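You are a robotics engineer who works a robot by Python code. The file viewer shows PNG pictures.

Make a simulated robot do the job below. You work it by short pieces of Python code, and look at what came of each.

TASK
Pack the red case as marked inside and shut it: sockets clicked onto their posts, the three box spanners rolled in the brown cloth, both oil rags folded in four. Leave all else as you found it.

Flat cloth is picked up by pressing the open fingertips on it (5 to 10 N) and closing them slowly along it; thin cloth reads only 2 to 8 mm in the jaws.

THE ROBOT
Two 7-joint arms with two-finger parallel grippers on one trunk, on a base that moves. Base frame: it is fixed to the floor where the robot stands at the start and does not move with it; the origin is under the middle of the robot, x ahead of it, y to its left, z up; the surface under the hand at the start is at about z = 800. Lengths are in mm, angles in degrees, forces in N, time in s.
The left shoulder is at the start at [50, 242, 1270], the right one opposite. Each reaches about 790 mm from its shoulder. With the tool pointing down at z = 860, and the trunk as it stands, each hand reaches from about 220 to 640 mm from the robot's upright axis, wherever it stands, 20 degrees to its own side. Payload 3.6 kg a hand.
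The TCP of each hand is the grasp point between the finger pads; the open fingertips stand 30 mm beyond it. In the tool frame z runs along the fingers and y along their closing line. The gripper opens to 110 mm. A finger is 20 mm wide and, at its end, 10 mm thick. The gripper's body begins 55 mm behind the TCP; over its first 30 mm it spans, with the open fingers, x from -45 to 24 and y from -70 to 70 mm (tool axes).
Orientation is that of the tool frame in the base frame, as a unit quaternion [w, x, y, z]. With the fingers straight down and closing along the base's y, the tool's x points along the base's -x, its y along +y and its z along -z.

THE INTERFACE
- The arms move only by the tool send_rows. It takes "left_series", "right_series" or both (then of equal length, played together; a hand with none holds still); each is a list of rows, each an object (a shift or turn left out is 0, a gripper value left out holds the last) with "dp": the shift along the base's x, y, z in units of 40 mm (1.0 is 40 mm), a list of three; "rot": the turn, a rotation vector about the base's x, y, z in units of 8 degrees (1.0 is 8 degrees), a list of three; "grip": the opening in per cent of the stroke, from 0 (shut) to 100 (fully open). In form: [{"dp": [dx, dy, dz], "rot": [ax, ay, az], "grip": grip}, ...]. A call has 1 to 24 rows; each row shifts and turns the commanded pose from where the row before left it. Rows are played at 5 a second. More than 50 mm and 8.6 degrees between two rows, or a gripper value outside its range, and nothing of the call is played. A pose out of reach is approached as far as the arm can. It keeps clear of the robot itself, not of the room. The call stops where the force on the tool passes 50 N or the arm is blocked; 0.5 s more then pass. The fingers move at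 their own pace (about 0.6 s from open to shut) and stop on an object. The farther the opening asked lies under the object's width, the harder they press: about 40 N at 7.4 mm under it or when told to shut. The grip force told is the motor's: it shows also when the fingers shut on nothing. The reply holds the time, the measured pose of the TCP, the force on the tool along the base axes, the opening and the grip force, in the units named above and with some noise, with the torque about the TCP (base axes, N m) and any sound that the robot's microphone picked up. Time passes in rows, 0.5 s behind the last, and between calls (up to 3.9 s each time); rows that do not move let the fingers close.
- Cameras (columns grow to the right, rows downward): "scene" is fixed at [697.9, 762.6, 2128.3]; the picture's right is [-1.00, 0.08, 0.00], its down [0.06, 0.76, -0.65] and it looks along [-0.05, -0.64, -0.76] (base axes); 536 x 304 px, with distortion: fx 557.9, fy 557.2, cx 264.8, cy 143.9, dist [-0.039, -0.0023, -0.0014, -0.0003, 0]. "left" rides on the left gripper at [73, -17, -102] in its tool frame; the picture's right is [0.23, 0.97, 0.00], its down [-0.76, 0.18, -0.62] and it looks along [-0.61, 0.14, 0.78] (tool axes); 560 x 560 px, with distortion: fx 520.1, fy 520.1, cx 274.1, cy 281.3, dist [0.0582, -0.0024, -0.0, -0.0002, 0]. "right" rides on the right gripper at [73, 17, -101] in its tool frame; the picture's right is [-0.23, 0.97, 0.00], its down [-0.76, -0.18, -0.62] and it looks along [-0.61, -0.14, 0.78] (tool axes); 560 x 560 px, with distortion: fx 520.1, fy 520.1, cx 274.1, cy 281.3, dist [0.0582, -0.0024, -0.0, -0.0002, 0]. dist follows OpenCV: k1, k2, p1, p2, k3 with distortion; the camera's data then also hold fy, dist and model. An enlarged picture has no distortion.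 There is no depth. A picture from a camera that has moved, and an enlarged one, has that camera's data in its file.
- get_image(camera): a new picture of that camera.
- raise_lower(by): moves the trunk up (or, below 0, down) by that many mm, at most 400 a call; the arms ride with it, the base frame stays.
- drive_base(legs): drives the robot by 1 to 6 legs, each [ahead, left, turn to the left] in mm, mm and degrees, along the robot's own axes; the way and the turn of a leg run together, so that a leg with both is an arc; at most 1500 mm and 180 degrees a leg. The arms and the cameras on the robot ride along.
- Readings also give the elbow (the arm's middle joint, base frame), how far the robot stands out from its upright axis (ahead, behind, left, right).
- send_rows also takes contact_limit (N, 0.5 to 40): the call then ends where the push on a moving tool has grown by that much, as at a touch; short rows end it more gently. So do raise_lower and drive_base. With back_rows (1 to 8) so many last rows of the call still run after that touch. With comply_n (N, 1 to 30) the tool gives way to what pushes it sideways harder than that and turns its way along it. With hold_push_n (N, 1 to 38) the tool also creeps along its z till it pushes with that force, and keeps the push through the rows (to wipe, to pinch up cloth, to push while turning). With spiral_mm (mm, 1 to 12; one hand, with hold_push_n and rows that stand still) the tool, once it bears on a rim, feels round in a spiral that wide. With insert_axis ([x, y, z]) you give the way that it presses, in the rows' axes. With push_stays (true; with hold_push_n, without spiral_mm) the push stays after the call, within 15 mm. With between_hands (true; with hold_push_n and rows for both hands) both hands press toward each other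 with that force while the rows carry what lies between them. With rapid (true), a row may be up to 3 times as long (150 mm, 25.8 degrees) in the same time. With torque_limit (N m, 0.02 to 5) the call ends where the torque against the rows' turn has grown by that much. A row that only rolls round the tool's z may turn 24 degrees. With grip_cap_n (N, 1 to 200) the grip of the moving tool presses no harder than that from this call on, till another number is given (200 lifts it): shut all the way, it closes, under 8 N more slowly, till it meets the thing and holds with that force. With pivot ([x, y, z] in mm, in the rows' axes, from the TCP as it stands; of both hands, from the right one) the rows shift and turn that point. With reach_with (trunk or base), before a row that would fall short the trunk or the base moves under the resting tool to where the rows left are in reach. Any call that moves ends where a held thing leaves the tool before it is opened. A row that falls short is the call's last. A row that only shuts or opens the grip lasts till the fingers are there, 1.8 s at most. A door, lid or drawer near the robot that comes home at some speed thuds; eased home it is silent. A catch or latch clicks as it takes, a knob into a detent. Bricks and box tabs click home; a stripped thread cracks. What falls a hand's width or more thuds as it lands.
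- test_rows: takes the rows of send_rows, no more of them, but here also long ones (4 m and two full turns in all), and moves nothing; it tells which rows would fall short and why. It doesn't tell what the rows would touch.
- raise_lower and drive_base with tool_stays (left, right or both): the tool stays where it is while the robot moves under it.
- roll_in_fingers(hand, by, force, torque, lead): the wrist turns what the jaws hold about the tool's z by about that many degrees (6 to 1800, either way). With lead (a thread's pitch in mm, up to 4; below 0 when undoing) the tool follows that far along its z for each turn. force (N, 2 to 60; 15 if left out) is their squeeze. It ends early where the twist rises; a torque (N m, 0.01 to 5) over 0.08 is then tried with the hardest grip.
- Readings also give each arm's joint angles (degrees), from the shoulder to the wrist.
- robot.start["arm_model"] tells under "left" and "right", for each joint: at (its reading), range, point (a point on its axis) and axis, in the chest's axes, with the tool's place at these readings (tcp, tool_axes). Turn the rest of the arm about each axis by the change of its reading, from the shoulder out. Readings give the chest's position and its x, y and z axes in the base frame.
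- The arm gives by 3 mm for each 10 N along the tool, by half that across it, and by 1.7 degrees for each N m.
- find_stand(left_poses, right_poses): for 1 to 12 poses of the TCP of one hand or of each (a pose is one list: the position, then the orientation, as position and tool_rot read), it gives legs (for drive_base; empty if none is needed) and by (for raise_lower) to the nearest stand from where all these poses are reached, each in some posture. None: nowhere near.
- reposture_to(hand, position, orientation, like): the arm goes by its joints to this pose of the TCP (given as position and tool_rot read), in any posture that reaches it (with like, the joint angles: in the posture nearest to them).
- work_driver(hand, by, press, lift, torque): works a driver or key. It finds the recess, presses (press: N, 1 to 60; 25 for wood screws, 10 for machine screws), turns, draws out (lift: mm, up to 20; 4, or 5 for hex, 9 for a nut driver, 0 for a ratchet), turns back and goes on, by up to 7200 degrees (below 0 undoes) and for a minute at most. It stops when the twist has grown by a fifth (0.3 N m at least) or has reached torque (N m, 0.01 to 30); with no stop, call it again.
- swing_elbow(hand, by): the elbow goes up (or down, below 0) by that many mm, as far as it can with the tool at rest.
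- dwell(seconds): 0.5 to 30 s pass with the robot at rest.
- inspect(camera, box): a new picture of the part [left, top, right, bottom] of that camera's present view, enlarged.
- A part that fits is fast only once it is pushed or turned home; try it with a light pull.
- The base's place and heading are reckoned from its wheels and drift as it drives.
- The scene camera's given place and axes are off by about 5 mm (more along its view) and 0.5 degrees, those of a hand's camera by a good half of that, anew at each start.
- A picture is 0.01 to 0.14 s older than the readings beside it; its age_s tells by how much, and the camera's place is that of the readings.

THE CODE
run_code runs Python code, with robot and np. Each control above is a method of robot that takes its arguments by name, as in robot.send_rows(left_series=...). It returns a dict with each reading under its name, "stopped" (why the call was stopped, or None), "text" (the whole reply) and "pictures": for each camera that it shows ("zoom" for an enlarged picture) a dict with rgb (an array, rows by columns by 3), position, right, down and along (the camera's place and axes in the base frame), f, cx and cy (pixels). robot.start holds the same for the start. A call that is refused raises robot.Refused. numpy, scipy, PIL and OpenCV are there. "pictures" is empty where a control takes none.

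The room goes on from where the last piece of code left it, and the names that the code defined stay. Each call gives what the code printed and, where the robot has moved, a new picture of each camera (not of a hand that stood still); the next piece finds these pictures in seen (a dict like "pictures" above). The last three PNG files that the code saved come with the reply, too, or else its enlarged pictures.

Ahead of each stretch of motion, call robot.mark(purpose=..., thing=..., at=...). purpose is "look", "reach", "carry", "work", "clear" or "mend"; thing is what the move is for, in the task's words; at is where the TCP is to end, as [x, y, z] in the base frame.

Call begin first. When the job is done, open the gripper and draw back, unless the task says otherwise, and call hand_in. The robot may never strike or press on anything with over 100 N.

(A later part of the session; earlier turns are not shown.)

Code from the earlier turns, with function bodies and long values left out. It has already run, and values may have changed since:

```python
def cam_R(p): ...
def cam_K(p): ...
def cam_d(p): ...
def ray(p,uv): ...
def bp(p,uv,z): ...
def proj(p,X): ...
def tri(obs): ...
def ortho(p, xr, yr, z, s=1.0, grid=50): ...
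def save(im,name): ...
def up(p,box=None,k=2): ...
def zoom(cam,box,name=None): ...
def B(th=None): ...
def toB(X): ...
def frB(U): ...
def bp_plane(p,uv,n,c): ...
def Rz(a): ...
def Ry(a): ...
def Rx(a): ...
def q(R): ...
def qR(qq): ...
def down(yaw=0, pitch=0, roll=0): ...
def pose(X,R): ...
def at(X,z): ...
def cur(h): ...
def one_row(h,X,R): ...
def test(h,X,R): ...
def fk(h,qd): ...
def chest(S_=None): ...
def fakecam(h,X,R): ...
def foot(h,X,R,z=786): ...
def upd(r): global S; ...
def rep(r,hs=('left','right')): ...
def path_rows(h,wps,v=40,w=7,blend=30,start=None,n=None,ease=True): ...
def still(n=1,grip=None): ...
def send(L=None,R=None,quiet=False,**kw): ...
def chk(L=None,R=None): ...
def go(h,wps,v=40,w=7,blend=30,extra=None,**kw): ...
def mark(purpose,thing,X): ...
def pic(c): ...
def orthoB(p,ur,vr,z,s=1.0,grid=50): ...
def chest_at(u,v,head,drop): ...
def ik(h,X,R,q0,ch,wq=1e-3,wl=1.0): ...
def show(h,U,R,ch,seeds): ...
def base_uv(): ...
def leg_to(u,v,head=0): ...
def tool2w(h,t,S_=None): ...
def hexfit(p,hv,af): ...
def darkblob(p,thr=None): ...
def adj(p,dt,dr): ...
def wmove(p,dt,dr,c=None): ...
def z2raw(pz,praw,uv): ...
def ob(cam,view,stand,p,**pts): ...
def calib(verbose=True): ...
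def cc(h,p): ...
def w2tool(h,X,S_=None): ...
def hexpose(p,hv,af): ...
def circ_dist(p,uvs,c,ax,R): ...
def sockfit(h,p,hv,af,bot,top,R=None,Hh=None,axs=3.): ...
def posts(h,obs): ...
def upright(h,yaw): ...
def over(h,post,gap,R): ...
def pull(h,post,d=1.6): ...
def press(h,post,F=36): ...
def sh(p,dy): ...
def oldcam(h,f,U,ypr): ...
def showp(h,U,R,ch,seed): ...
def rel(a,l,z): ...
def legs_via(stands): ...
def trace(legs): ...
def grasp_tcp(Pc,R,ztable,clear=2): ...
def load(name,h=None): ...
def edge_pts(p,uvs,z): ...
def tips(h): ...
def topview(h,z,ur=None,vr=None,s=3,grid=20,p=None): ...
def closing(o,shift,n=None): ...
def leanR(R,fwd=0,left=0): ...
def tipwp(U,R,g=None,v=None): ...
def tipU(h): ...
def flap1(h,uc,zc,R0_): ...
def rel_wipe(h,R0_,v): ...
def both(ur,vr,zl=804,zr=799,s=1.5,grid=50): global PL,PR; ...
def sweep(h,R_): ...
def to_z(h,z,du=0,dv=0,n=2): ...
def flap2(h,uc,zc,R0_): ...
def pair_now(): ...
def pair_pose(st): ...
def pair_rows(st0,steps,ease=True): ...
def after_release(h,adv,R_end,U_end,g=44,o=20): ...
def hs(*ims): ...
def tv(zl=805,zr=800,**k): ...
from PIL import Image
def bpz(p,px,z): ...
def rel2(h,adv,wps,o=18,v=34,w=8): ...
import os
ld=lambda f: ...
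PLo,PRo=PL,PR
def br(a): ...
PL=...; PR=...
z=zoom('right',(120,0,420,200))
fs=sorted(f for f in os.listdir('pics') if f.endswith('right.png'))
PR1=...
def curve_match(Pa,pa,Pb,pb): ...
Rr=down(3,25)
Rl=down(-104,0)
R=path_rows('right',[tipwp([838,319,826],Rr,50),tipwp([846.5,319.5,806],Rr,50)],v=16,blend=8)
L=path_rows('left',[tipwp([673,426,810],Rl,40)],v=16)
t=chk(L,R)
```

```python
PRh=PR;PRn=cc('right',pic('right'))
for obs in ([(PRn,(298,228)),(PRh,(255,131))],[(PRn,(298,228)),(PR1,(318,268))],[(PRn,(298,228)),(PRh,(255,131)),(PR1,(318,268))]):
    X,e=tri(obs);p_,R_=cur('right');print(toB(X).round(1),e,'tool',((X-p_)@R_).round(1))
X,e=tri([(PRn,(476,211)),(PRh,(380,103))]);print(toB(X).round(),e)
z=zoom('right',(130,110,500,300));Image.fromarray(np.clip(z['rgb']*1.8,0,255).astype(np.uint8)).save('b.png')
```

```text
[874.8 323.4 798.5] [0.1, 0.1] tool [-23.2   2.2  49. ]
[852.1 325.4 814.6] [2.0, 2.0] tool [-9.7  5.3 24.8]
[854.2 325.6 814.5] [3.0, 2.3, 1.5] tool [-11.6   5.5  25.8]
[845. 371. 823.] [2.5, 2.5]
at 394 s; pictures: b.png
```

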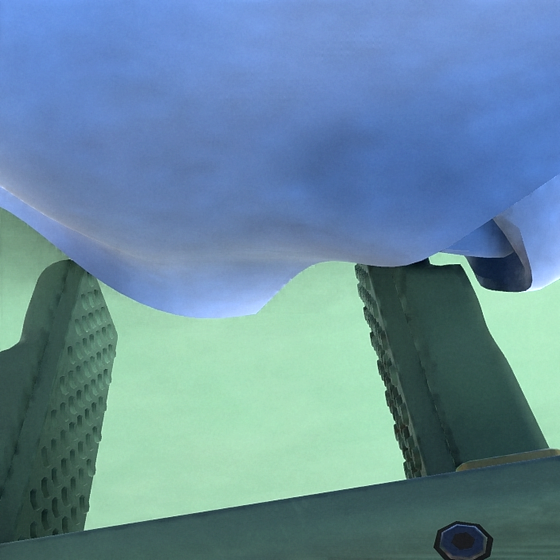

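```python
mark('reach','blue oil rag',cur('right')[0]-[0,0,5])
r=send(still(4)+closing(40,[0,0,0],7),still(4)+closing(50,[0,0,0],7),hold_push_n=6.5)
print(tipU('left'),tipU('right'))
```

```text
t 397.8 stopped: None
  left uvz [672.9 426.1 832.1] ypr [-103.9    0.2    0.3] F [ 0.5 -0.1  4.1] T [-0.07, -0.06, 0.0] open 2.0 ff 39.7 j [100, -2, -82, 56, 116, -114, -9]
  right uvz [836.9 320.4 828.5] ypr [ 2.6 25.5  0.2] F [-1.4  1.4  7.9] T [0.16, 0.02, 0.03] open 2.0 ff 39.6 j [107, 9, -104, 41, 106, -69, 53]
  extra {'left_mean force': [0.52, 0.16, 4.82], 'right_mean force': [-0.43, 0.89, 5.42], "left joints allow a turn about the tool's z of": [170.0, -210.0], "right joints allow a turn about the tool's z of": [120.0, -220.0]}
[673.  426.  802.1] [849.8 321.  801.4]
at 398 s; pictures: scene, right, left
```

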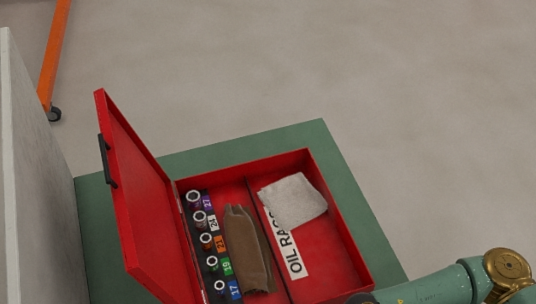

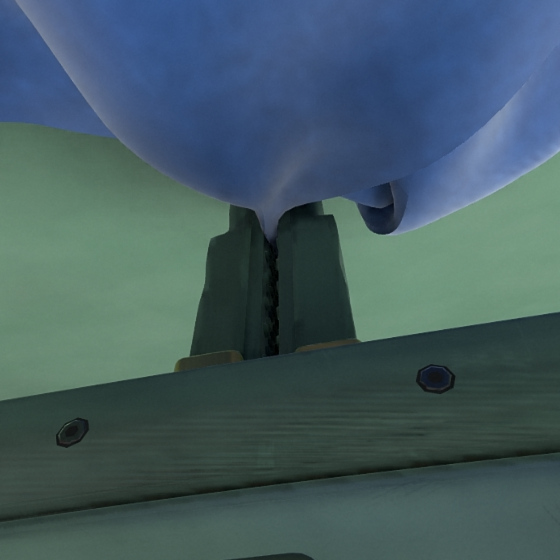

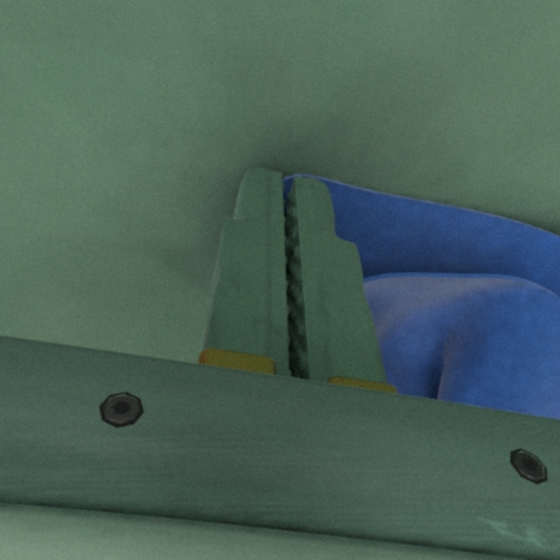

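```python
L=path_rows('left',[tipwp([676,435,870],down(-102,0)),tipwp([680,500,1000],down(-92,2)),tipwp([668,555,1110],down(-80,3))],v=24,n=15)
R=path_rows('right',[tipwp([838,321,875],down(3,24)),tipwp([755,322,1000],down(8,14)),tipwp([660,320,1106],down(12,3))],v=24,n=15)
t=chk(L,R);print(t,len(L),len(R))
if 'every row' in t:
    mark('work','blue oil rag (spread)',tipwp([660,320,1106],down(12,3))[0])
    r=send(L,R)
```

```text
left hand would fall short: row 14, 15 (row 14: joint 5 at its end (1 is at the shoulder); short by 9.0 mm and 1.0 degrees; another posture of the arm reaches the last pose; with reach_with the robot looks for a place from which the rows are in reach) 15 15
at 398 s; pictures: scene
```

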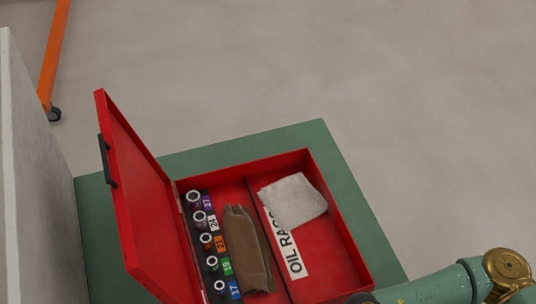

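```python
for ln in (10,16,22):
    Rl=leanR(down(-80,3),-ln);Rr=down(12,ln*.6)
    L=path_rows('left',[tipwp([676,435,870],down(-102,0)),tipwp([680,500,1000],leanR(down(-92,2),-ln*.5)),tipwp([678,555,1110],Rl)],v=24,n=15)
    R=path_rows('right',[tipwp([838,321,875],down(3,24)),tipwp([755,322,1000],down(8,16)),tipwp([670,320,1106],Rr)],v=24,n=15)
    t=chk(L,R);print(ln,t[:200])
    if 'every row' in t: break
if 'every row' in t:
    mark('work','blue oil rag (spread)',tipwp([670,320,1106],Rr)[0])
    r=send(L,R)
```

```text
10 every row is in reach
t 401.2 stopped: None
  left uvz [ 672.4  556.2 1136.9] ypr [-80.6   4.4  10. ] F [ 0.1  0.1 -0.5] T [-0.03, 0.01, -0.02] open 2.0 ff 38.8 j [135, 16, -84, 61, 152, -134, 19]
  right uvz [ 667.3  318.2 1131.3] ypr [12.3  5.6 -0.3] F [-0.  -0.1 -0.5] T [0.04, -0.01, -0.04] open 2.0 ff 39.8 j [143, 18, -101, 60, 163, -128, 77]
  extra {"left joints allow a turn about the tool's z of": [210.0, -170.0], "right joints allow a turn about the tool's z of": [100.0, -280.0]}
at 401 s; pictures: scene, right, left
```

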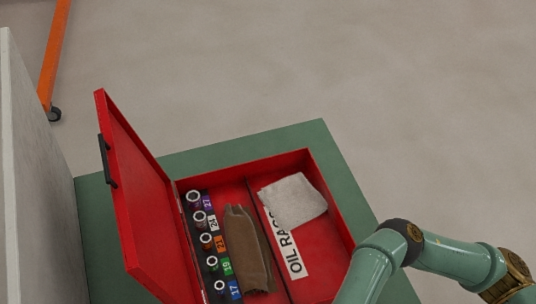

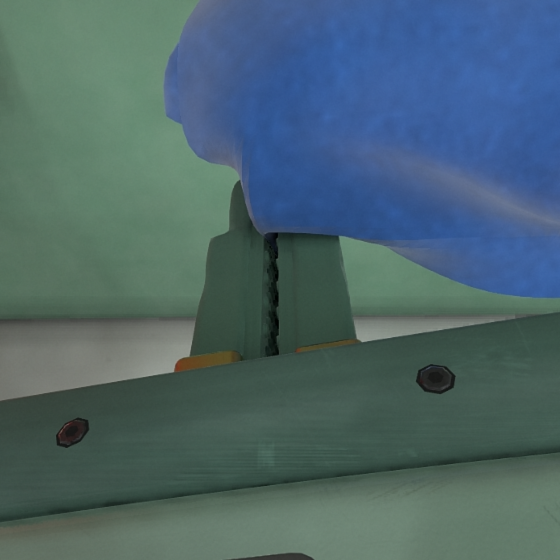

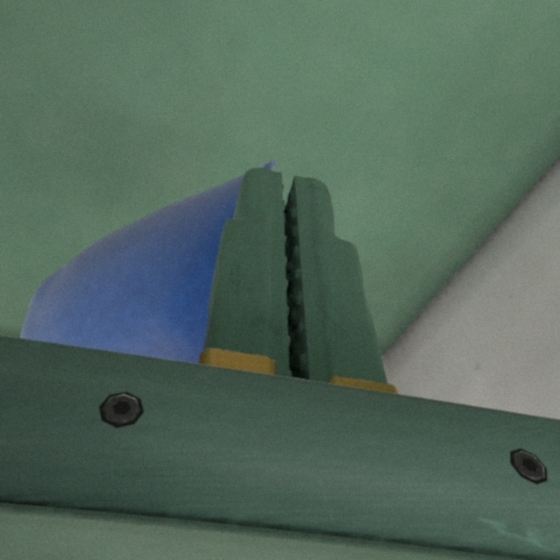

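```python
z=zoom('left',(200,120,360,280));z2=zoom('left',(0,130,320,380))
save(hs(br(z['rgb']),br(z2['rgb'])[:, :]),'a.png')
print(r['text'][-900:])
PL=cc('left',pic('left'));PR=cc('right',pic('right'))
for z_ in (804,850,900,950,1000): print(z_,bpz(PL,(273,161),z_),bpz(PL,(35,290),z_),bpz(PL,(22,335),z_), bpz(PR,(167,120),z_-4),bpz(PR,(555,297),z_-4))
```

```text
eft_force: [0.1, 0.1, -0.5]
left_wrist_torque: [-0.03, 0.01, -0.02]
left_opening: 2.0
left_finger_force: 38.8
left_joint angles: [135.2, 15.5, -83.6, 61.4, 151.7, -134.0, 18.8]
left_elbow: [270.0, 834.9, 1195.8]
right_position: [576.2, 463.2, 1131.3]
right_tool_rot: [0.048, -0.221, 0.974, 0.008]
right_force: [0.0, -0.1, -0.5]
right_wrist_torque: [0.04, -0.01, -0.04]
right_opening: 2.0
right_finger_force: 39.8
right_joint angles: [143.1, 17.6, -101.3, 60.5, 162.7, -128.1, 76.7]
right_elbow: [389.8, 241.0, 1223.0]
left joints allow a turn about the tool's z of: [210.0, -170.0]
right joints allow a turn about the tool's z of: [100.0, -280.0]
trunk travel left (down, up): [-166.0, 597.0]
robot x, y, heading: [-46.6, 450.1, 13.4]
stands out: [660.0, 300.0, 370.0, 380.0]
chest position: [57.9, 479.6, 1052.7]
chest axes: [[0.9305, 0.22, -0.2928], [-0.2301, 0.9732, 0.0], [0.285, 0.0674, 0.9562]]
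804 [789.3 408.  804. ] [605.4 184.2 804. ] [599.7 107.1 804. ] [798.4 225.9 800. ] [1035.   652.1  800. ]
850 [771.3 432.2 850. ] [607.4 232.8 850. ] [602.4 164.1 850. ] [774.8 235.6 846. ] [986.2 616.4 846. ]
900 [751.7 458.6 900. ] [609.6 285.6 900. ] [605.2 226.  900. ] [749.1 246.2 896. ] [933.1 577.5 896. ]
950 [732.2 484.9 950. ] [611.8 338.4 950. ] [608.1 287.9 950. ] [723.5 256.7 946. ] [880.  538.6 946. ]
1000 [ 712.6  511.3 1000. ] [ 613.9  391.3 1000. ] [ 610.9  349.9 1000. ] [697.8 267.2 996. ] [826.9 499.7 996. ]
at 402 s; pictures: a.png
```

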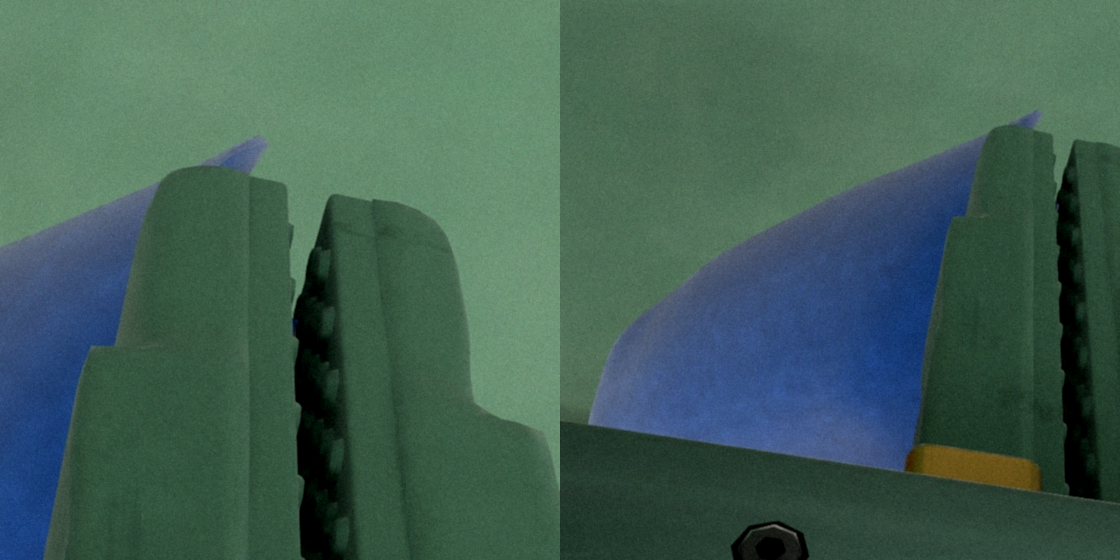

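```python
L=path_rows('left',[tipwp([676,568,1118],leanR(down(-80,0),-12))],v=6,n=3)
R=path_rows('right',[tipwp([668,307,1112],down(14,8))],v=6,n=3)
t=chk(L,R);print(t)
if 'every row' in t:
    mark('work','blue oil rag (spread)',tipwp([668,307,1112],down(14,8))[0])
    r=send(L+still(2),R+still(2))
```

```text
every row is in reach
t 403.3 stopped: None
  left uvz [ 669.4  565.2 1147.8] ypr [-80.3   2.7  11.1] F [-1.4 -8.2  0.8] T [-0.23, -0.02, -0.12] open 2.0 ff 39.6 j [137, 16, -85, 62, 153, -136, 19]
  right uvz [ 663.6  308.7 1142. ] ypr [13.8  8.4  0.1] F [ 1.8  8.8 -1.6] T [-0.1, -0.01, -0.24] open 2.0 ff 39.9 j [144, 21, -100, 64, 160, -126, 75]
  extra {'left_mean force': [0.66, -7.93, 0.85], 'right_mean force': [-0.56, 8.47, -1.33], "left joints allow a turn about the tool's z of": [210.0, -170.0], "right joints allow a turn about the tool's z of": [100.0, -280.0]}
at 403 s; pictures: scene, right, left
```

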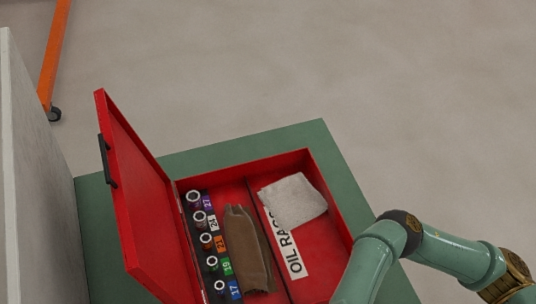

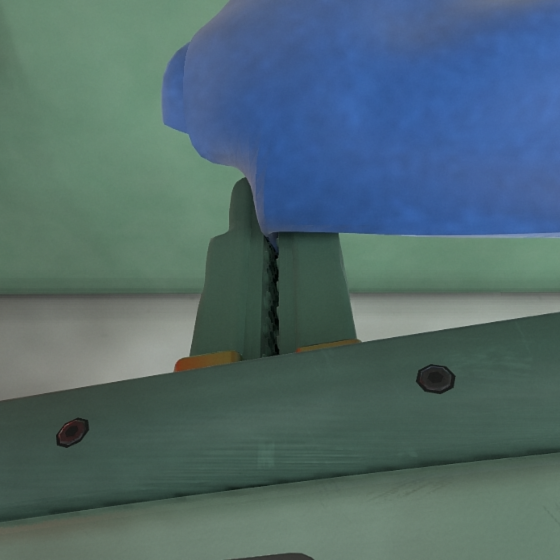

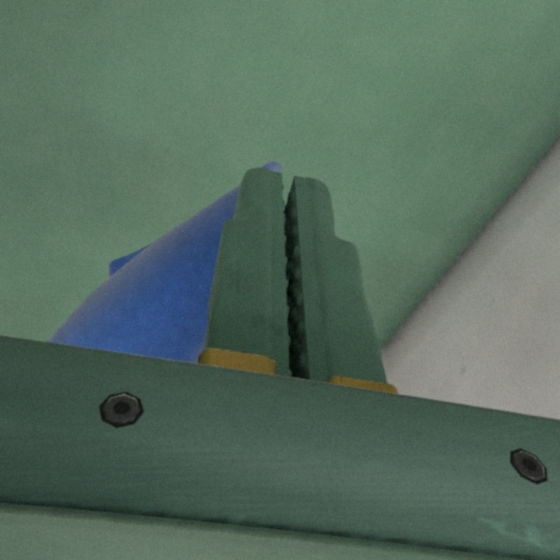

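```python
z=zoom('left',(30,140,310,380));z2=zoom('right',(130,0,400,260))
save(hs(br(z['rgb']),br(z2['rgb'])),'a.png')
PL=cc('left',pic('left'));PR=cc('right',pic('right'))
print(proj(PL,frB([676,566,800])),proj(PL,frB([676,566,1000])),proj(PL,frB([668,307,812])),proj(PR,frB([668,307,812])),proj(PR,frB([676,566,812])))
for z_ in (804,850,900,950,1000,1050): print(z_,bpz(PL,(111,265),z_),bpz(PL,(90,297),z_),bpz(PL,(170,215),z_), bpz(PR,(164,123),z_-4),bpz(PR,(190,45),z_-4))
X,e=tri([(PL,(111,265)),(PR,(164,123))]);print(toB(X),e)
```

```text
[194.7 -58.8] [230.5  48.6] [110.9 232.4] [257.9 -77.5] [631.7 -66.8]
804 [677.4 258.  804. ] [665.2 206.7 804. ] [719.1 336.9 804. ] [823.6 219.9 800. ] [753.7 251.  800. ]
850 [671.2 298.  850. ] [660.3 252.1 850. ] [708.5 368.6 850. ] [796.9 228.6 846. ] [734.3 256.4 846. ]
900 [664.5 341.5 900. ] [655.  301.5 900. ] [697. 403. 900.] [767.7 238.1 896. ] [713.1 262.3 896. ]
950 [657.8 385.  950. ] [649.7 350.8 950. ] [685.5 437.4 950. ] [738.6 247.6 946. ] [692.  268.2 946. ]
1000 [ 651.1  428.5 1000. ] [ 644.4  400.2 1000. ] [ 674.   471.9 1000. ] [709.5 257.  996. ] [670.9 274.2 996. ]
1050 [ 644.3  471.9 1050. ] [ 639.   449.6 1050. ] [ 662.5  506.3 1050. ] [ 680.4  266.5 1046. ] [ 649.8  280.1 1046. ]
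[714.7 269.9 881.4] [60.6, 60.6]
at 405 s; pictures: a.png
```

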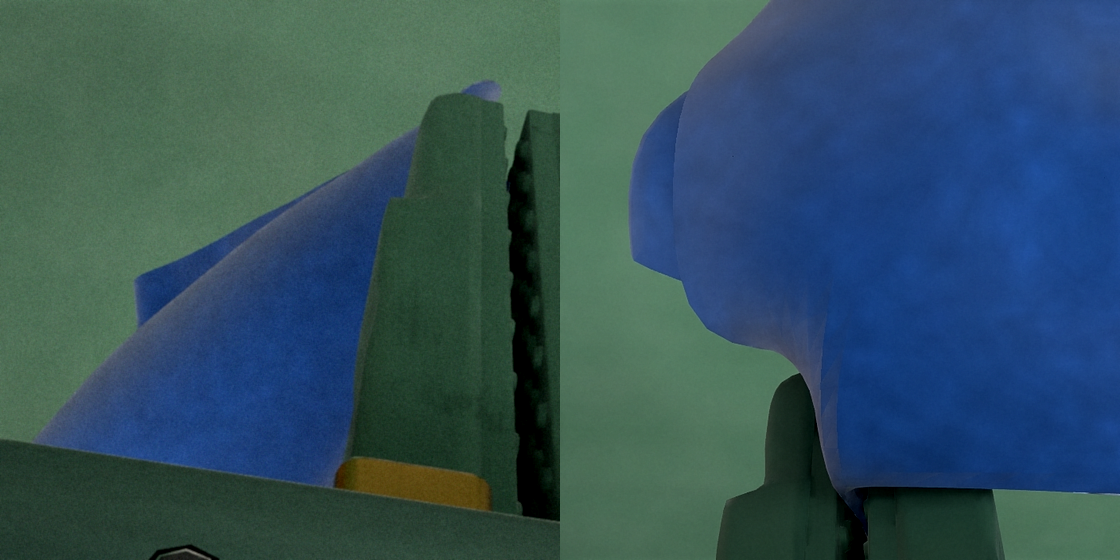

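```python
Rl=leanR(down(-84,24),-8)
L=path_rows('left',[tipwp([674,560,1120],Rl)],v=10,w=7)
t=chk(L,None);print(t)
if 'every row' in t:
    mark('work','blue oil rag (spread)',tipwp([674,560,1120],Rl)[0])
    r=send(L+still(2),None)
```

```text
every row is in reach
t 406.2 stopped: None
  left uvz [ 669.   573.4 1146.7] ypr [-87.5  24.3   9.3] F [-1.1 -6.1  0.3] T [-0.15, -0.09, -0.04] open 2.0 ff 39.3 j [127, 26, -70, 69, 148, -122, 8]
  extra {'left_mean force': [0.6, -6.37, 0.39], 'right_mean force': [-0.84, 6.67, -0.8], "left joints allow a turn about the tool's z of": [210.0, -180.0]}
at 406 s; pictures: scene, left
```

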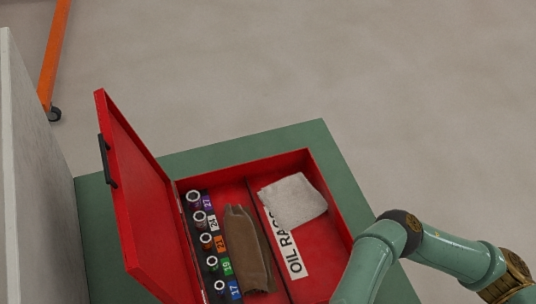

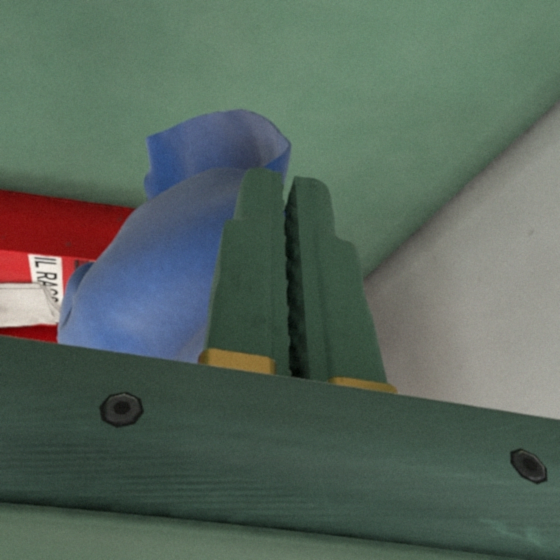

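```python
PLa=PL;PL=cc('left',pic('left'))
z=zoom('left',(40,90,320,370))
save(hs(br(z['rgb']),br(pic('right')['rgb'])),'a.png')
X,e=tri([(PLa,(111,265)),(PL,(147,137))]);print(toB(X),e)
X,e=tri([(PLa,(277,163)),(PL,(290,148))]);print(toB(X),e)
X,e=tri([(PLa,(277,163)),(PL,(250,110))]);print(toB(X),e)
for z_ in (850,900,950,1000,1050): print(z_,bpz(PL,(147,137),z_),bpz(PL,(290,148),z_),bpz(PL,(250,110),z_),bpz(PL,(75,265),z_))
```

```text
[650.6 405.8 971.6] [4.4, 4.4]
[ 674.7  571.9 1107.3] [0.5, 0.5]
[ 670.   570.8 1099.4] [6.9, 6.9]
850 [655.2 266.2 850. ] [796.7 285.6 850. ] [742.6 326.6 850. ] [585.4 -23.9 850. ]
900 [651.5 324.6 900. ] [773.1 341.2 900. ] [726.6 376.4 900. ] [591.6  75.4 900. ]
950 [647.9 382.9 950. ] [749.5 396.8 950. ] [710.7 426.2 950. ] [597.8 174.7 950. ]
1000 [ 644.3  441.3 1000. ] [ 725.9  452.4 1000. ] [ 694.7  476.  1000. ] [ 604.1  274.  1000. ]
1050 [ 640.7  499.6 1050. ] [ 702.3  508.  1050. ] [ 678.8  525.9 1050. ] [ 610.3  373.3 1050. ]
at 406 s; pictures: a.png
```

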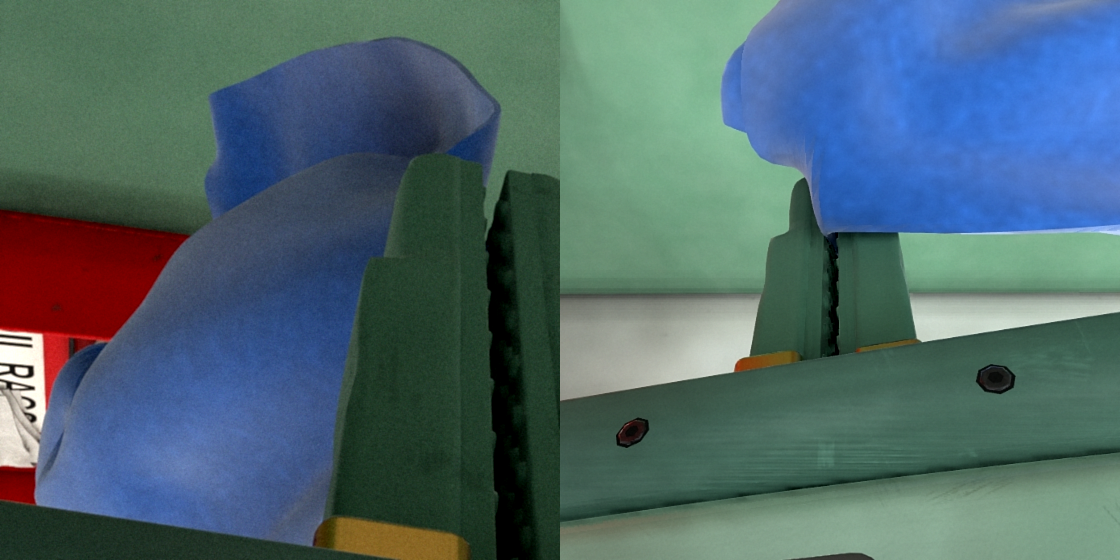

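```python
Rl=leanR(down(-88,0),-12);Rr=down(85,30)
L=still(2)+path_rows('left',[tipwp([610,545,1135],Rl)],v=14,w=5)
R=still(2,40)+path_rows('right',[tipwp([640,285,1105],down(35,12),70),tipwp([600,335,1030],Rr,70)],v=25,w=7.5)
t=chk(L,R);print(t,len(L),len(R))
if 'every row' in t:
    mark('mend','blue oil rag',tipwp([600,335,1030],Rr)[0])
    r=send(L,R)
```

```text
every row is in reach 9 13
t 410.2 stopped: None
  left uvz [ 605.1  546.8 1164.2] ypr [-88.1   0.3  11.8] F [ 0.3  0.1 -0.2] T [-0.03, 0.03, 0.0] open 2.0 ff 39.4 j [143, 19, -86, 76, 161, -136, 24]
  right uvz [ 599.   317.  1055.4] ypr [85.1 30.1 -0.1] F [0.3 0.3 0. ] T [-0.05, 0.01, 0.02] open 70.2 ff 0.0 j [113, 42, -66, 97, 147, -109, 11]
  extra {"left joints allow a turn about the tool's z of": [210.0, -160.0], "right joints allow a turn about the tool's z of": [190.0, -220.0]}
at 410 s; pictures: scene, right, left
```

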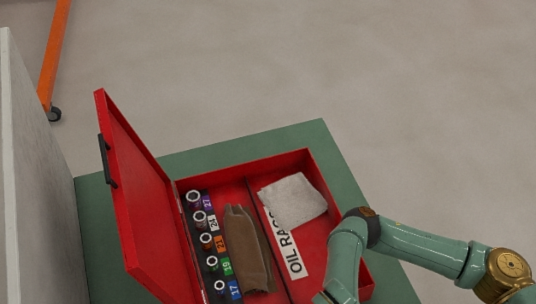

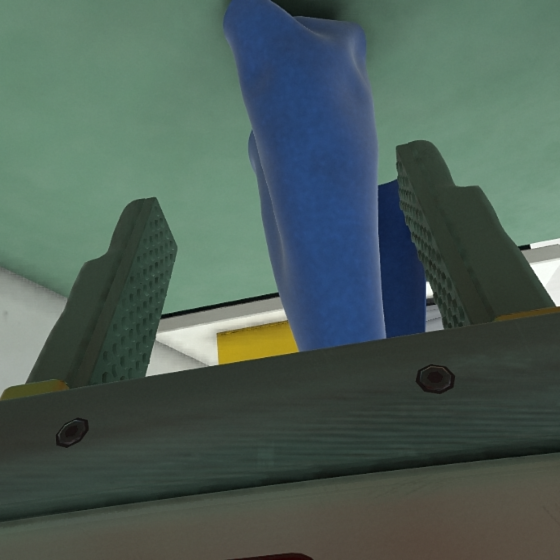

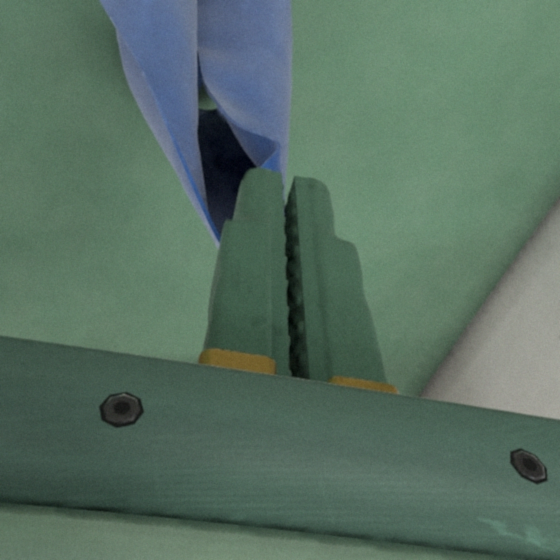

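```python
PL=cc('left',pic('left'));PR=cc('right',pic('right'))
z=zoom('right',(140,0,500,360));z2=zoom('left',(70,0,340,270))
save(hs(br(z['rgb'])[::-1,::-1],br(z2['rgb'])),'a.png')
print(toB(PR['position']),toB(PL['position']))
def rayat(p,px,v):
    d=toB(ray(p,px)[0]);o=toB(p['position']);return (o+d*(v-o[1])/d[1]).round()
for px in ((398,181),(251,135),(232,2),(364,30)):
    print(px,[ (rayat(PR,px,v).tolist(),int(np.linalg.norm(rayat(PR,px,v)-tipU('left')))) for v in (480,540,600,660)])
```

```text
[ 570.9  197.9 1110.3] [ 563.5  620.8 1258.5]
(398, 181) [([557.0, 480.0, 947.0], 206), ([554.0, 540.0, 913.0], 229), ([551.0, 600.0, 878.0], 269), ([548.0, 660.0, 844.0], 318)]
(251, 135) [([644.0, 480.0, 886.0], 259), ([659.0, 540.0, 838.0], 300), ([675.0, 600.0, 790.0], 354), ([690.0, 660.0, 743.0], 415)]
(232, 2) [([647.0, 480.0, 764.0], 378), ([663.0, 540.0, 690.0], 447), ([679.0, 600.0, 616.0], 525), ([695.0, 660.0, 542.0], 609)]
(364, 30) [([557.0, 480.0, 828.0], 318), ([554.0, 540.0, 768.0], 371), ([551.0, 600.0, 708.0], 434), ([548.0, 660.0, 648.0], 503)]
at 414 s; pictures: a.png
```

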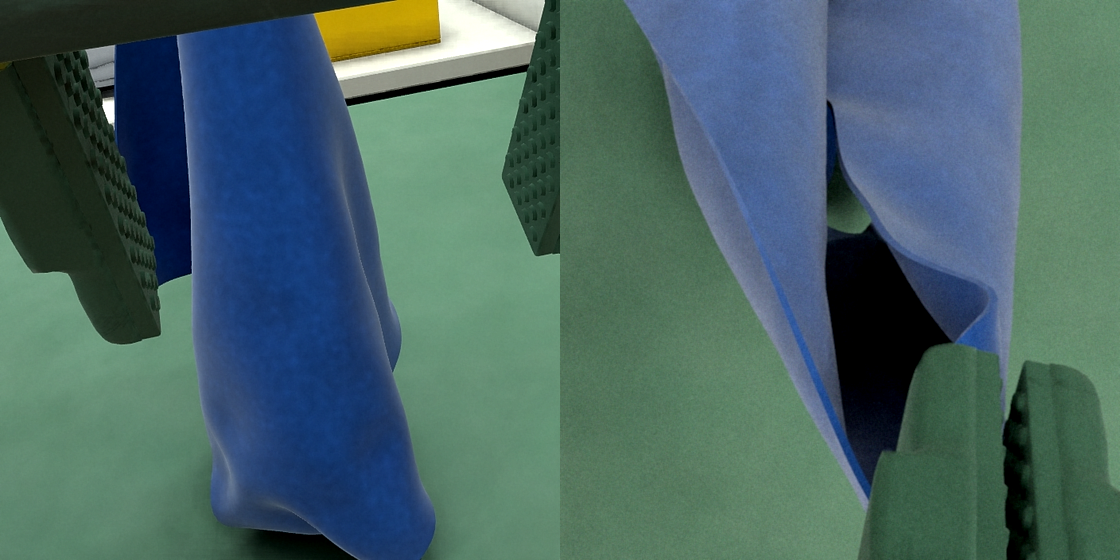

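```python
z=zoom('right',(360,130,470,350));save(np.clip(z['rgb']*2.2,0,255).astype(np.uint8),'a.png');print(z['rgb'].shape)
def plane(p,a,b_):
    n=np.cross(ray(p,a)[0],ray(p,b_)[0]);return np.array(p['position']),n/np.linalg.norm(n)
o,n=plane(PR,(426,330),(424,280))
for px in ((210,230),(180,170),(160,115),(135,62),(118,30),(101,1)):
    d=ray(PL,px)[0];oL=np.array(PL['position']);X=oL+d*((o-oL)@n)/(d@n);print(px,toB(X).round(),int(np.linalg.norm(toB(X)-tipU('left'))),proj(PR,X).round())
print(tipU('left'))
```

```text
(560, 560, 3)
(210, 230) [ 584.  562. 1172.] 48 [439. 592.]
(180, 170) [ 580.  562. 1148.] 37 [436. 545.]
(160, 115) [ 576.  565. 1126.] 40 [434. 503.]
(135, 62) [ 570.  565. 1094.] 60 [431. 447.]
(118, 30) [ 565.  565. 1066.] 84 [429. 401.]
(101, 1) [ 559.  564. 1031.] 117 [427. 348.]
[ 611.3  546.8 1134.8]
at 414 s; pictures: a.png
```

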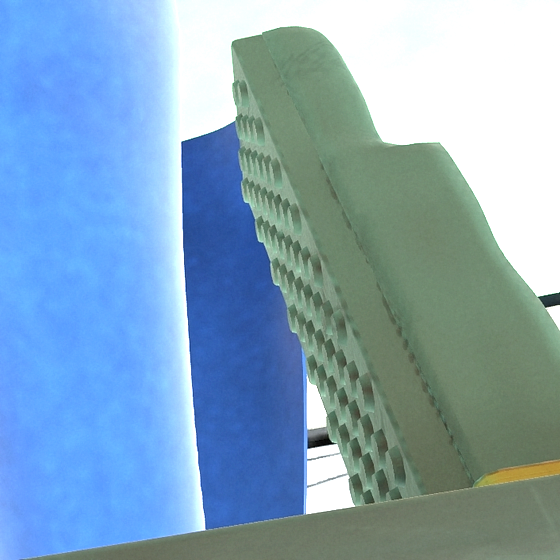

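```python
mark('mend','blue oil rag',cur('left')[0]+[0,0,100])
r=upd(robot.raise_lower(by=100));rep(r,['left','right']);print(chest(),toB(chest()[0]))
for yw,pt in ((20,12),(15,18),(10,24)):
    Rl=down(yw,pt);Rr=down(80,28)
    L=path_rows('left',[tipwp([615,550,1232],Rl)],v=14,w=7.5)
    R=path_rows('right',[tipwp([560,290,1075],Rr,80)],v=20,w=7.5)
    t=chk(L,R);print(t[:300],len(L),len(R))
    if 'every row' in t: break
```

```text
t 415.6 stopped: None
  left uvz [ 605.3  546.6 1262.5] ypr [-88.1   0.4  12. ] F [ 0.1  0.2 -0.5] T [-0.04, -0.01, 0.0] open 2.0 ff 39.0 j [137, 15, -93, 65, 158, -130, 11]
  right uvz [ 599.6  317.6 1154.6] ypr [84.9 29.9  0.4] F [-0.1  0.5  0. ] T [-0.06, -0.04, 0.0] open 70.2 ff 0.0 j [107, 38, -68, 86, 147, -111, 6]
(array([  18.4,  470.2, 1153.2]), array([[ 1. , -0.2,  0.2],
       [ 0.2,  1. ,  0. ],
       [-0.2,  0. ,  1. ]])) [ 126.1  453.4 1153.2]
every row is in reach 16 5
at 416 s; pictures: scene, right, left
```

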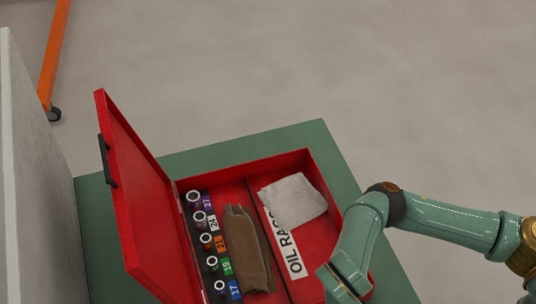

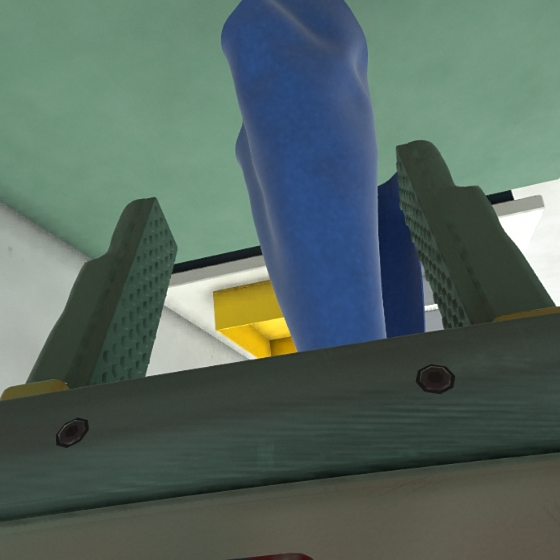

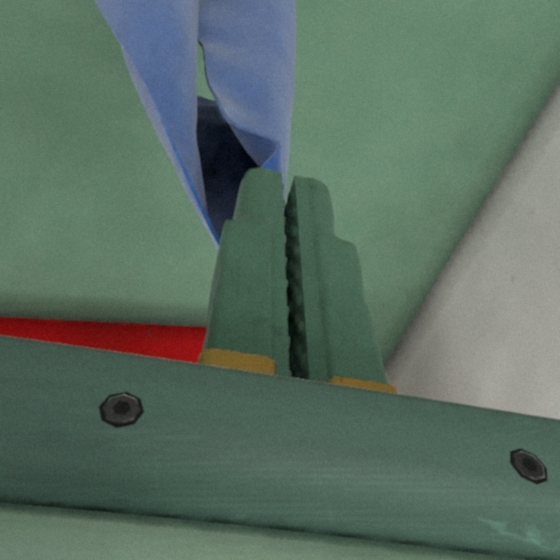

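```python
R=path_rows('right',[tipwp([560,290,1075],Rr,80)],v=20,w=7.5,n=10)
mark('mend','blue oil rag',tipwp([560,290,1075],Rr)[0])
r=send(L,R)
```

```text
t 419.5 stopped: None
  left uvz [ 608.2  548.2 1262.4] ypr [19.9 11.9 -0.2] F [ 0.3  0.5 -0.4] T [-0.06, 0.03, -0.04] open 2.0 ff 38.6 j [144, 11, -108, 62, 163, -123, 110]
  right uvz [ 557.   276.5 1102.4] ypr [80.1 27.9 -0.3] F [-0.   0.3 -0.3] T [-0.01, -0.02, -0.01] open 80.0 ff 0.0 j [100, 51, -68, 104, 140, -104, 9]
  extra {"left joints allow a turn about the tool's z of": [310.0, -60.0], "right joints allow a turn about the tool's z of": [200.0, -220.0]}
at 420 s; pictures: scene, right, left
```

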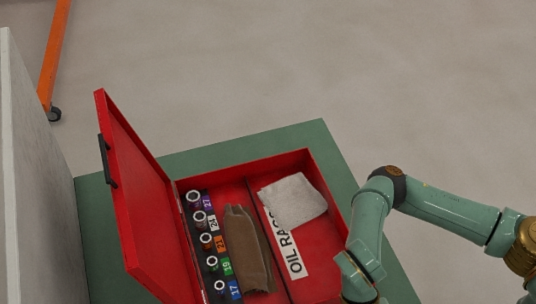

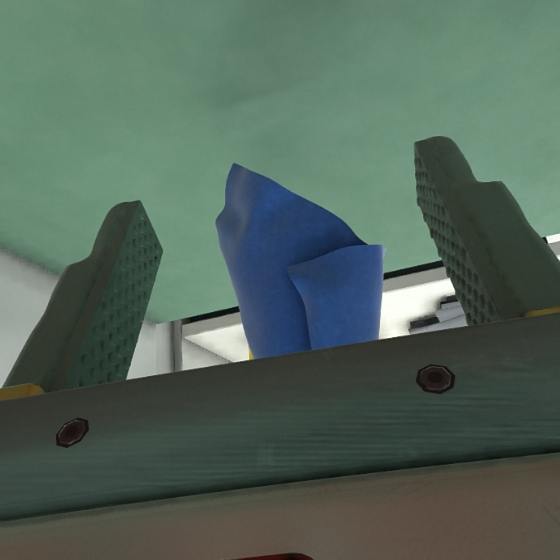

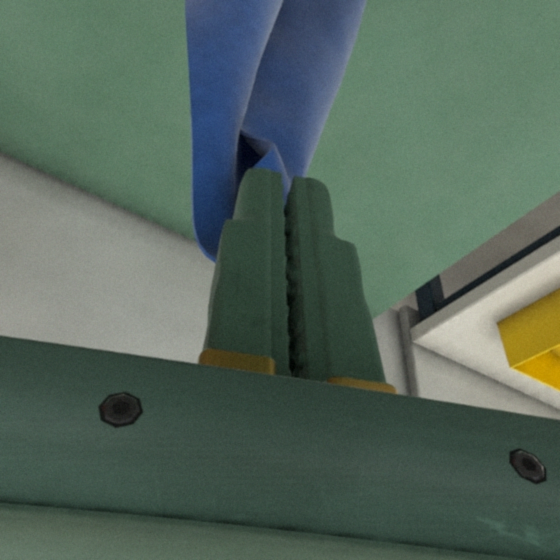

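```python
PR=cc('right',pic('right'));PRa=PR
z=zoom('right',(190,140,420,370));save(np.clip(z['rgb']*1.9,0,255).astype(np.uint8)[::-1,::-1],'a.png')
print(toB(PR['position']))
for px in ((288,266),(233,163),(383,246),(311,348)):
    print(px,[ (rayat(PR,px,v).tolist(),int(np.linalg.norm(rayat(PR,px,v)-tipU('left')))) for v in (420,460,500,540,580)])
```

```text
[ 518.7  161.5 1161.5]
(288, 266) [([598.0, 420.0, 1033.0], 239), ([611.0, 460.0, 1013.0], 237), ([623.0, 500.0, 994.0], 244), ([635.0, 540.0, 974.0], 260), ([648.0, 580.0, 954.0], 282)]
(233, 163) [([627.0, 420.0, 951.0], 310), ([644.0, 460.0, 918.0], 329), ([661.0, 500.0, 885.0], 354), ([678.0, 540.0, 853.0], 385), ([694.0, 580.0, 820.0], 421)]
(383, 246) [([544.0, 420.0, 1036.0], 246), ([548.0, 460.0, 1017.0], 243), ([551.0, 500.0, 997.0], 249), ([555.0, 540.0, 978.0], 262), ([559.0, 580.0, 958.0], 282)]
(311, 348) [([591.0, 420.0, 1084.0], 199), ([602.0, 460.0, 1072.0], 184), ([614.0, 500.0, 1060.0], 180), ([625.0, 540.0, 1048.0], 185), ([636.0, 580.0, 1036.0], 200)]
at 423 s; pictures: a.png
```

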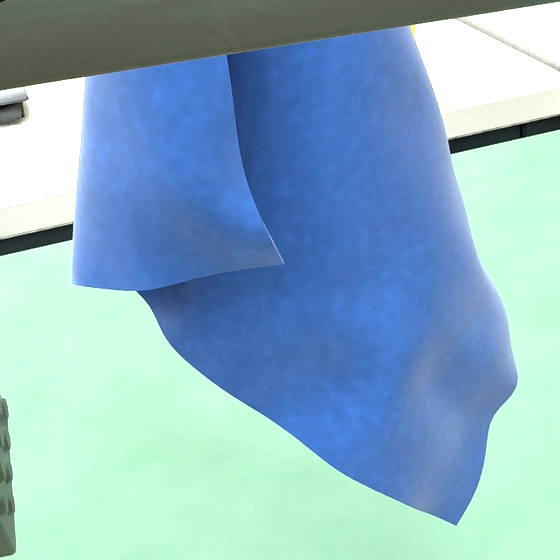

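```python
TL0=cur('left')
Rl=leanR(down(-25,0),-12);Rr=down(100,48)
L=path_rows('left',[tipwp([615,550,1232],Rl)],v=14,w=6)
R=path_rows('right',[tipwp([585,365,1075],Rr,50)],v=15,w=6,n=len(L))
t=chk(L,R);print(t[:300],len(L),len(R))
if 'every row' in t:
    mark('mend','blue oil rag',tipwp([585,365,1075],Rr)[0])
    r=send(L+still(2),R+still(2))
```

```text
every row is in reach 9 9
t 425.3 stopped: None
  left uvz [ 608.2  548.9 1261.4] ypr [-25.1  10.9   5.4] F [ 0.1  0.3 -0.5] T [-0.03, -0.01, 0.02] open 2.0 ff 39.1 j [137, 15, -93, 65, 157, -130, 74]
  right uvz [ 589.1  342.5 1095.8] ypr [99.9 48.1 -0.1] F [-0.2  0.1  0.1] T [-0.01, -0.03, -0.01] open 49.9 ff 0.0 j [89, 38, -58, 88, 148, -100, -19]
  extra {'left_mean force': [0.11, 0.3, -0.3], 'right_mean force': [-0.01, 0.25, -0.13], "left joints allow a turn about the tool's z of": [270.0, -110.0], "right joints allow a turn about the tool's z of": [210.0, -200.0]}
at 425 s; pictures: scene, right, left
```

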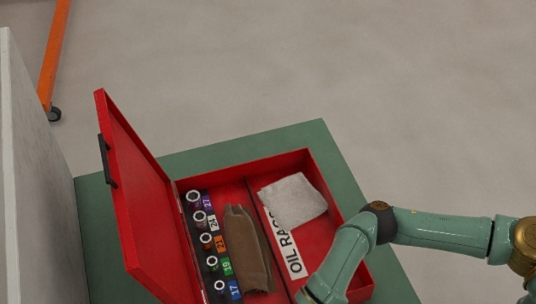

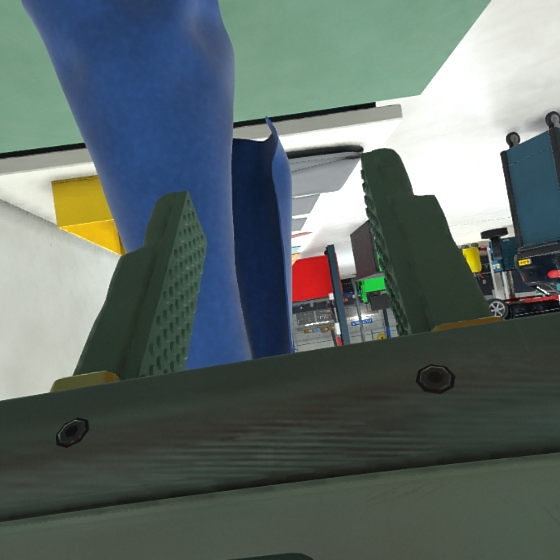

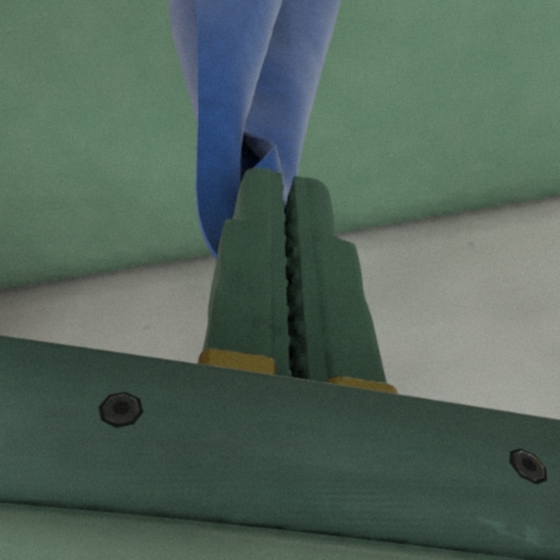

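```python
PR=cc('right',pic('right'));PRb=PR
ax=frB(tipU('left'))
def rotcam(p,deg,ax):
    d=dict(p);M=Rz(deg);d['position']=ax+M@(np.array(p['position'])-ax)
    for k in('right','down','along'):d[k]=M@np.array(p[k])
    return d
for dg in (-38,-45,-52):
    X,e=tri([(PR,(268,118)),(rotcam(PRa,dg,ax),(288,266))]);print(dg,toB(X).round(),e,np.linalg.norm(X-ax).round())
Pr_=rotcam(PRa,-45,ax)
curve_match(PR,[(272,135),(273,160),(278,200),(284,260),(290,320)],Pr_,[(288,266),(293,277),(301,295),(307,315),(310,335),(311,350)])
print(toB(PR['position']))
for px in ((233,140),(291,165),(234,100),(236,250)):print(px,[rayat(PR,px,v).tolist() for v in (480,520,560)])
z=zoom('right',(180,90,380,370));save(np.clip(z['rgb']*1.9,0,255).astype(np.uint8)[::-1,::-1],'a.png')
```

```text
-38 [ 575.  493. 1001.] [1.6, 1.6] 241.0
-45 [574. 502. 998.] [1.6, 1.6] 242.0
-52 [574. 509. 996.] [1.8, 1.8] 243.0
(272, 135) [ 573.  503. 1006.] [0.0, 0.0]
(273, 160) [ 574.  509. 1019.] [0.1, 0.1]
(278, 200) [ 575.  513. 1042.] [0.1, 0.1]
(284, 260) [ 576.  513. 1070.] [7.6, 7.6]
(290, 320) [ 572.  507. 1089.] [24.7, 24.7]
[ 594.3  208.9 1109.9]
(233, 140) [[595.0, 480.0, 1014.0], [596.0, 520.0, 1000.0], [596.0, 560.0, 985.0]]
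(291, 165) [[567.0, 480.0, 1032.0], [563.0, 520.0, 1020.0], [559.0, 560.0, 1009.0]]
(234, 100) [[591.0, 480.0, 993.0], [591.0, 520.0, 975.0], [590.0, 560.0, 958.0]]
(236, 250) [[603.0, 480.0, 1072.0], [605.0, 520.0, 1066.0], [606.0, 560.0, 1061.0]]
at 428 s; pictures: a.png
```

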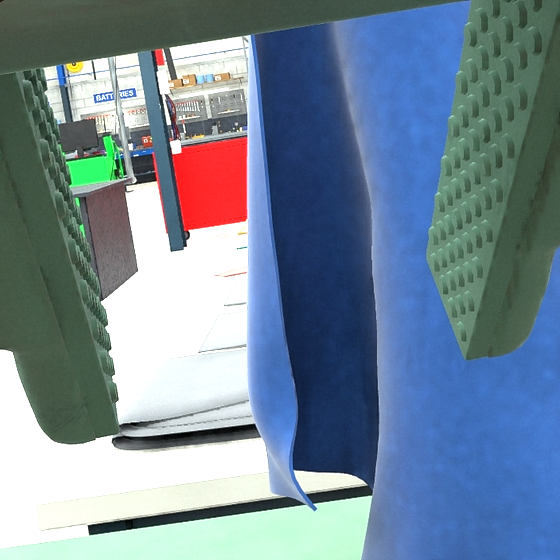

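```python
Rr=down(103,60);az=toB(Rr[:,2]);E0=np.array([565,502,1017.])
R=path_rows('right',[tipwp(E0-az*75,Rr,34),tipwp(E0-az*28,Rr,34)],v=25,w=6,blend=15)
t=chk(None,R);print(t[:300],len(R))
if 'every row' in t:
    mark('mend','blue oil rag',tipwp(E0-az*28,Rr)[0])
    r=send(None,R)
```

```text
every row is in reach 6
t 429.5 stopped: None
  right uvz [ 576.3  453.  1045.5] ypr [102.8  59.9   0. ] F [0.1 0.4 0. ] T [-0.03, -0.02, 0.02] open 33.9 ff 0.0 j [77, 26, -56, 87, 137, -84, -27]
  extra {"right joints allow a turn about the tool's z of": [220.0, -190.0]}
at 430 s; pictures: scene, right
```

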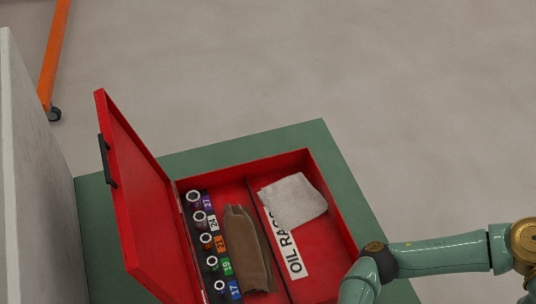

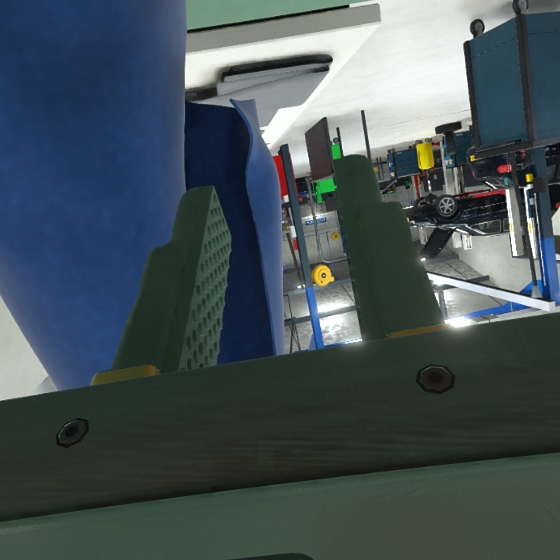

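```python
PR=cc('right',pic('right'));p_,R_=cur('right')
for obs in ([(PR,(231,99)),(PRb,(268,118))],[(PR,(231,99)),(PRb,(268,118)),(Pr_,(288,266))]):
    X,e=tri(obs);print(toB(X).round(1),e,'tool',((X-p_)@R_).round(1))
def cm(Pa,pa,Pb,pb):
    pb=np.array(pb,float);t=np.linspace(0,len(pb)-1,200);Q=np.c_[np.interp(t,range(len(pb)),pb[:,0]),np.interp(t,range(len(pb)),pb[:,1])]
    for a in pa:
        best=min((tri([(Pa,a),(Pb,tuple(b_))]) for b_ in Q),key=lambda x:sum(x[1]));print(a,toB(best[0]).round(),best[1],'tool',((best[0]-p_)@R_).round())
cm(PR,[(243,113),(250,135),(248,165),(253,210),(263,270)],Pr_,[(288,266),(293,277),(301,295),(307,315),(310,335),(311,350)])
X,e=tri([(PR,(254,100)),(PRb,(274,122))]);print(toB(X).round(1),e,'tool',((X-p_)@R_).round(1))
```

```text
[573.7 515.8 991.2] [1.2, 1.2] tool [ 16.1 -11.5  80.7]
[575.2 502.6 996.4] [2.5, 1.7, 2.7] tool [ 18.1 -10.   66.7]
(243, 113) [ 573.  502. 1000.] [0.6, 0.6] tool [15. -8. 65.]
(250, 135) [ 572.  503. 1006.] [0.0, 0.0] tool [ 9. -7. 62.]
(248, 165) [ 574.  508. 1016.] [0.0, 0.0] tool [ -1. -10.  61.]
(253, 210) [ 575.  512. 1031.] [0.0, 0.0] tool [-17. -12.  57.]
(263, 270) [ 576.  514. 1054.] [0.0, 0.0] tool [-37. -13.  47.]
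[567.7 519.2 992.5] [1.4, 1.4] tool [12.6 -6.4 84.1]
at 430 s; pictures: none, as the robot has not moved
```

```python
Xg=p_+R_@np.array([4,-2.5,60])
R=path_rows('right',[(p_+R_@np.array([4,-2.5,25]),R_,34),(Xg,R_,34)],v=16,blend=8)
mark('mend','blue oil rag',Xg)
r=send(None,R)
z=zoom('right',(150,100,420,370));save(np.clip(z['rgb']*1.9,0,255).astype(np.uint8),'a.png')
```

```text
t 430.8 stopped: None
  right uvz [ 567.8  501.5 1011.7] ypr [102.9  59.9  -0. ] F [-0.1  0.5  0.3] T [-0.08, -0.06, 0.0] open 33.9 ff 0.0 j [74, 20, -58, 86, 129, -79, -28]
  extra {"right joints allow a turn about the tool's z of": [230.0, -160.0]}
at 431 s; pictures: scene, right, a.png
```

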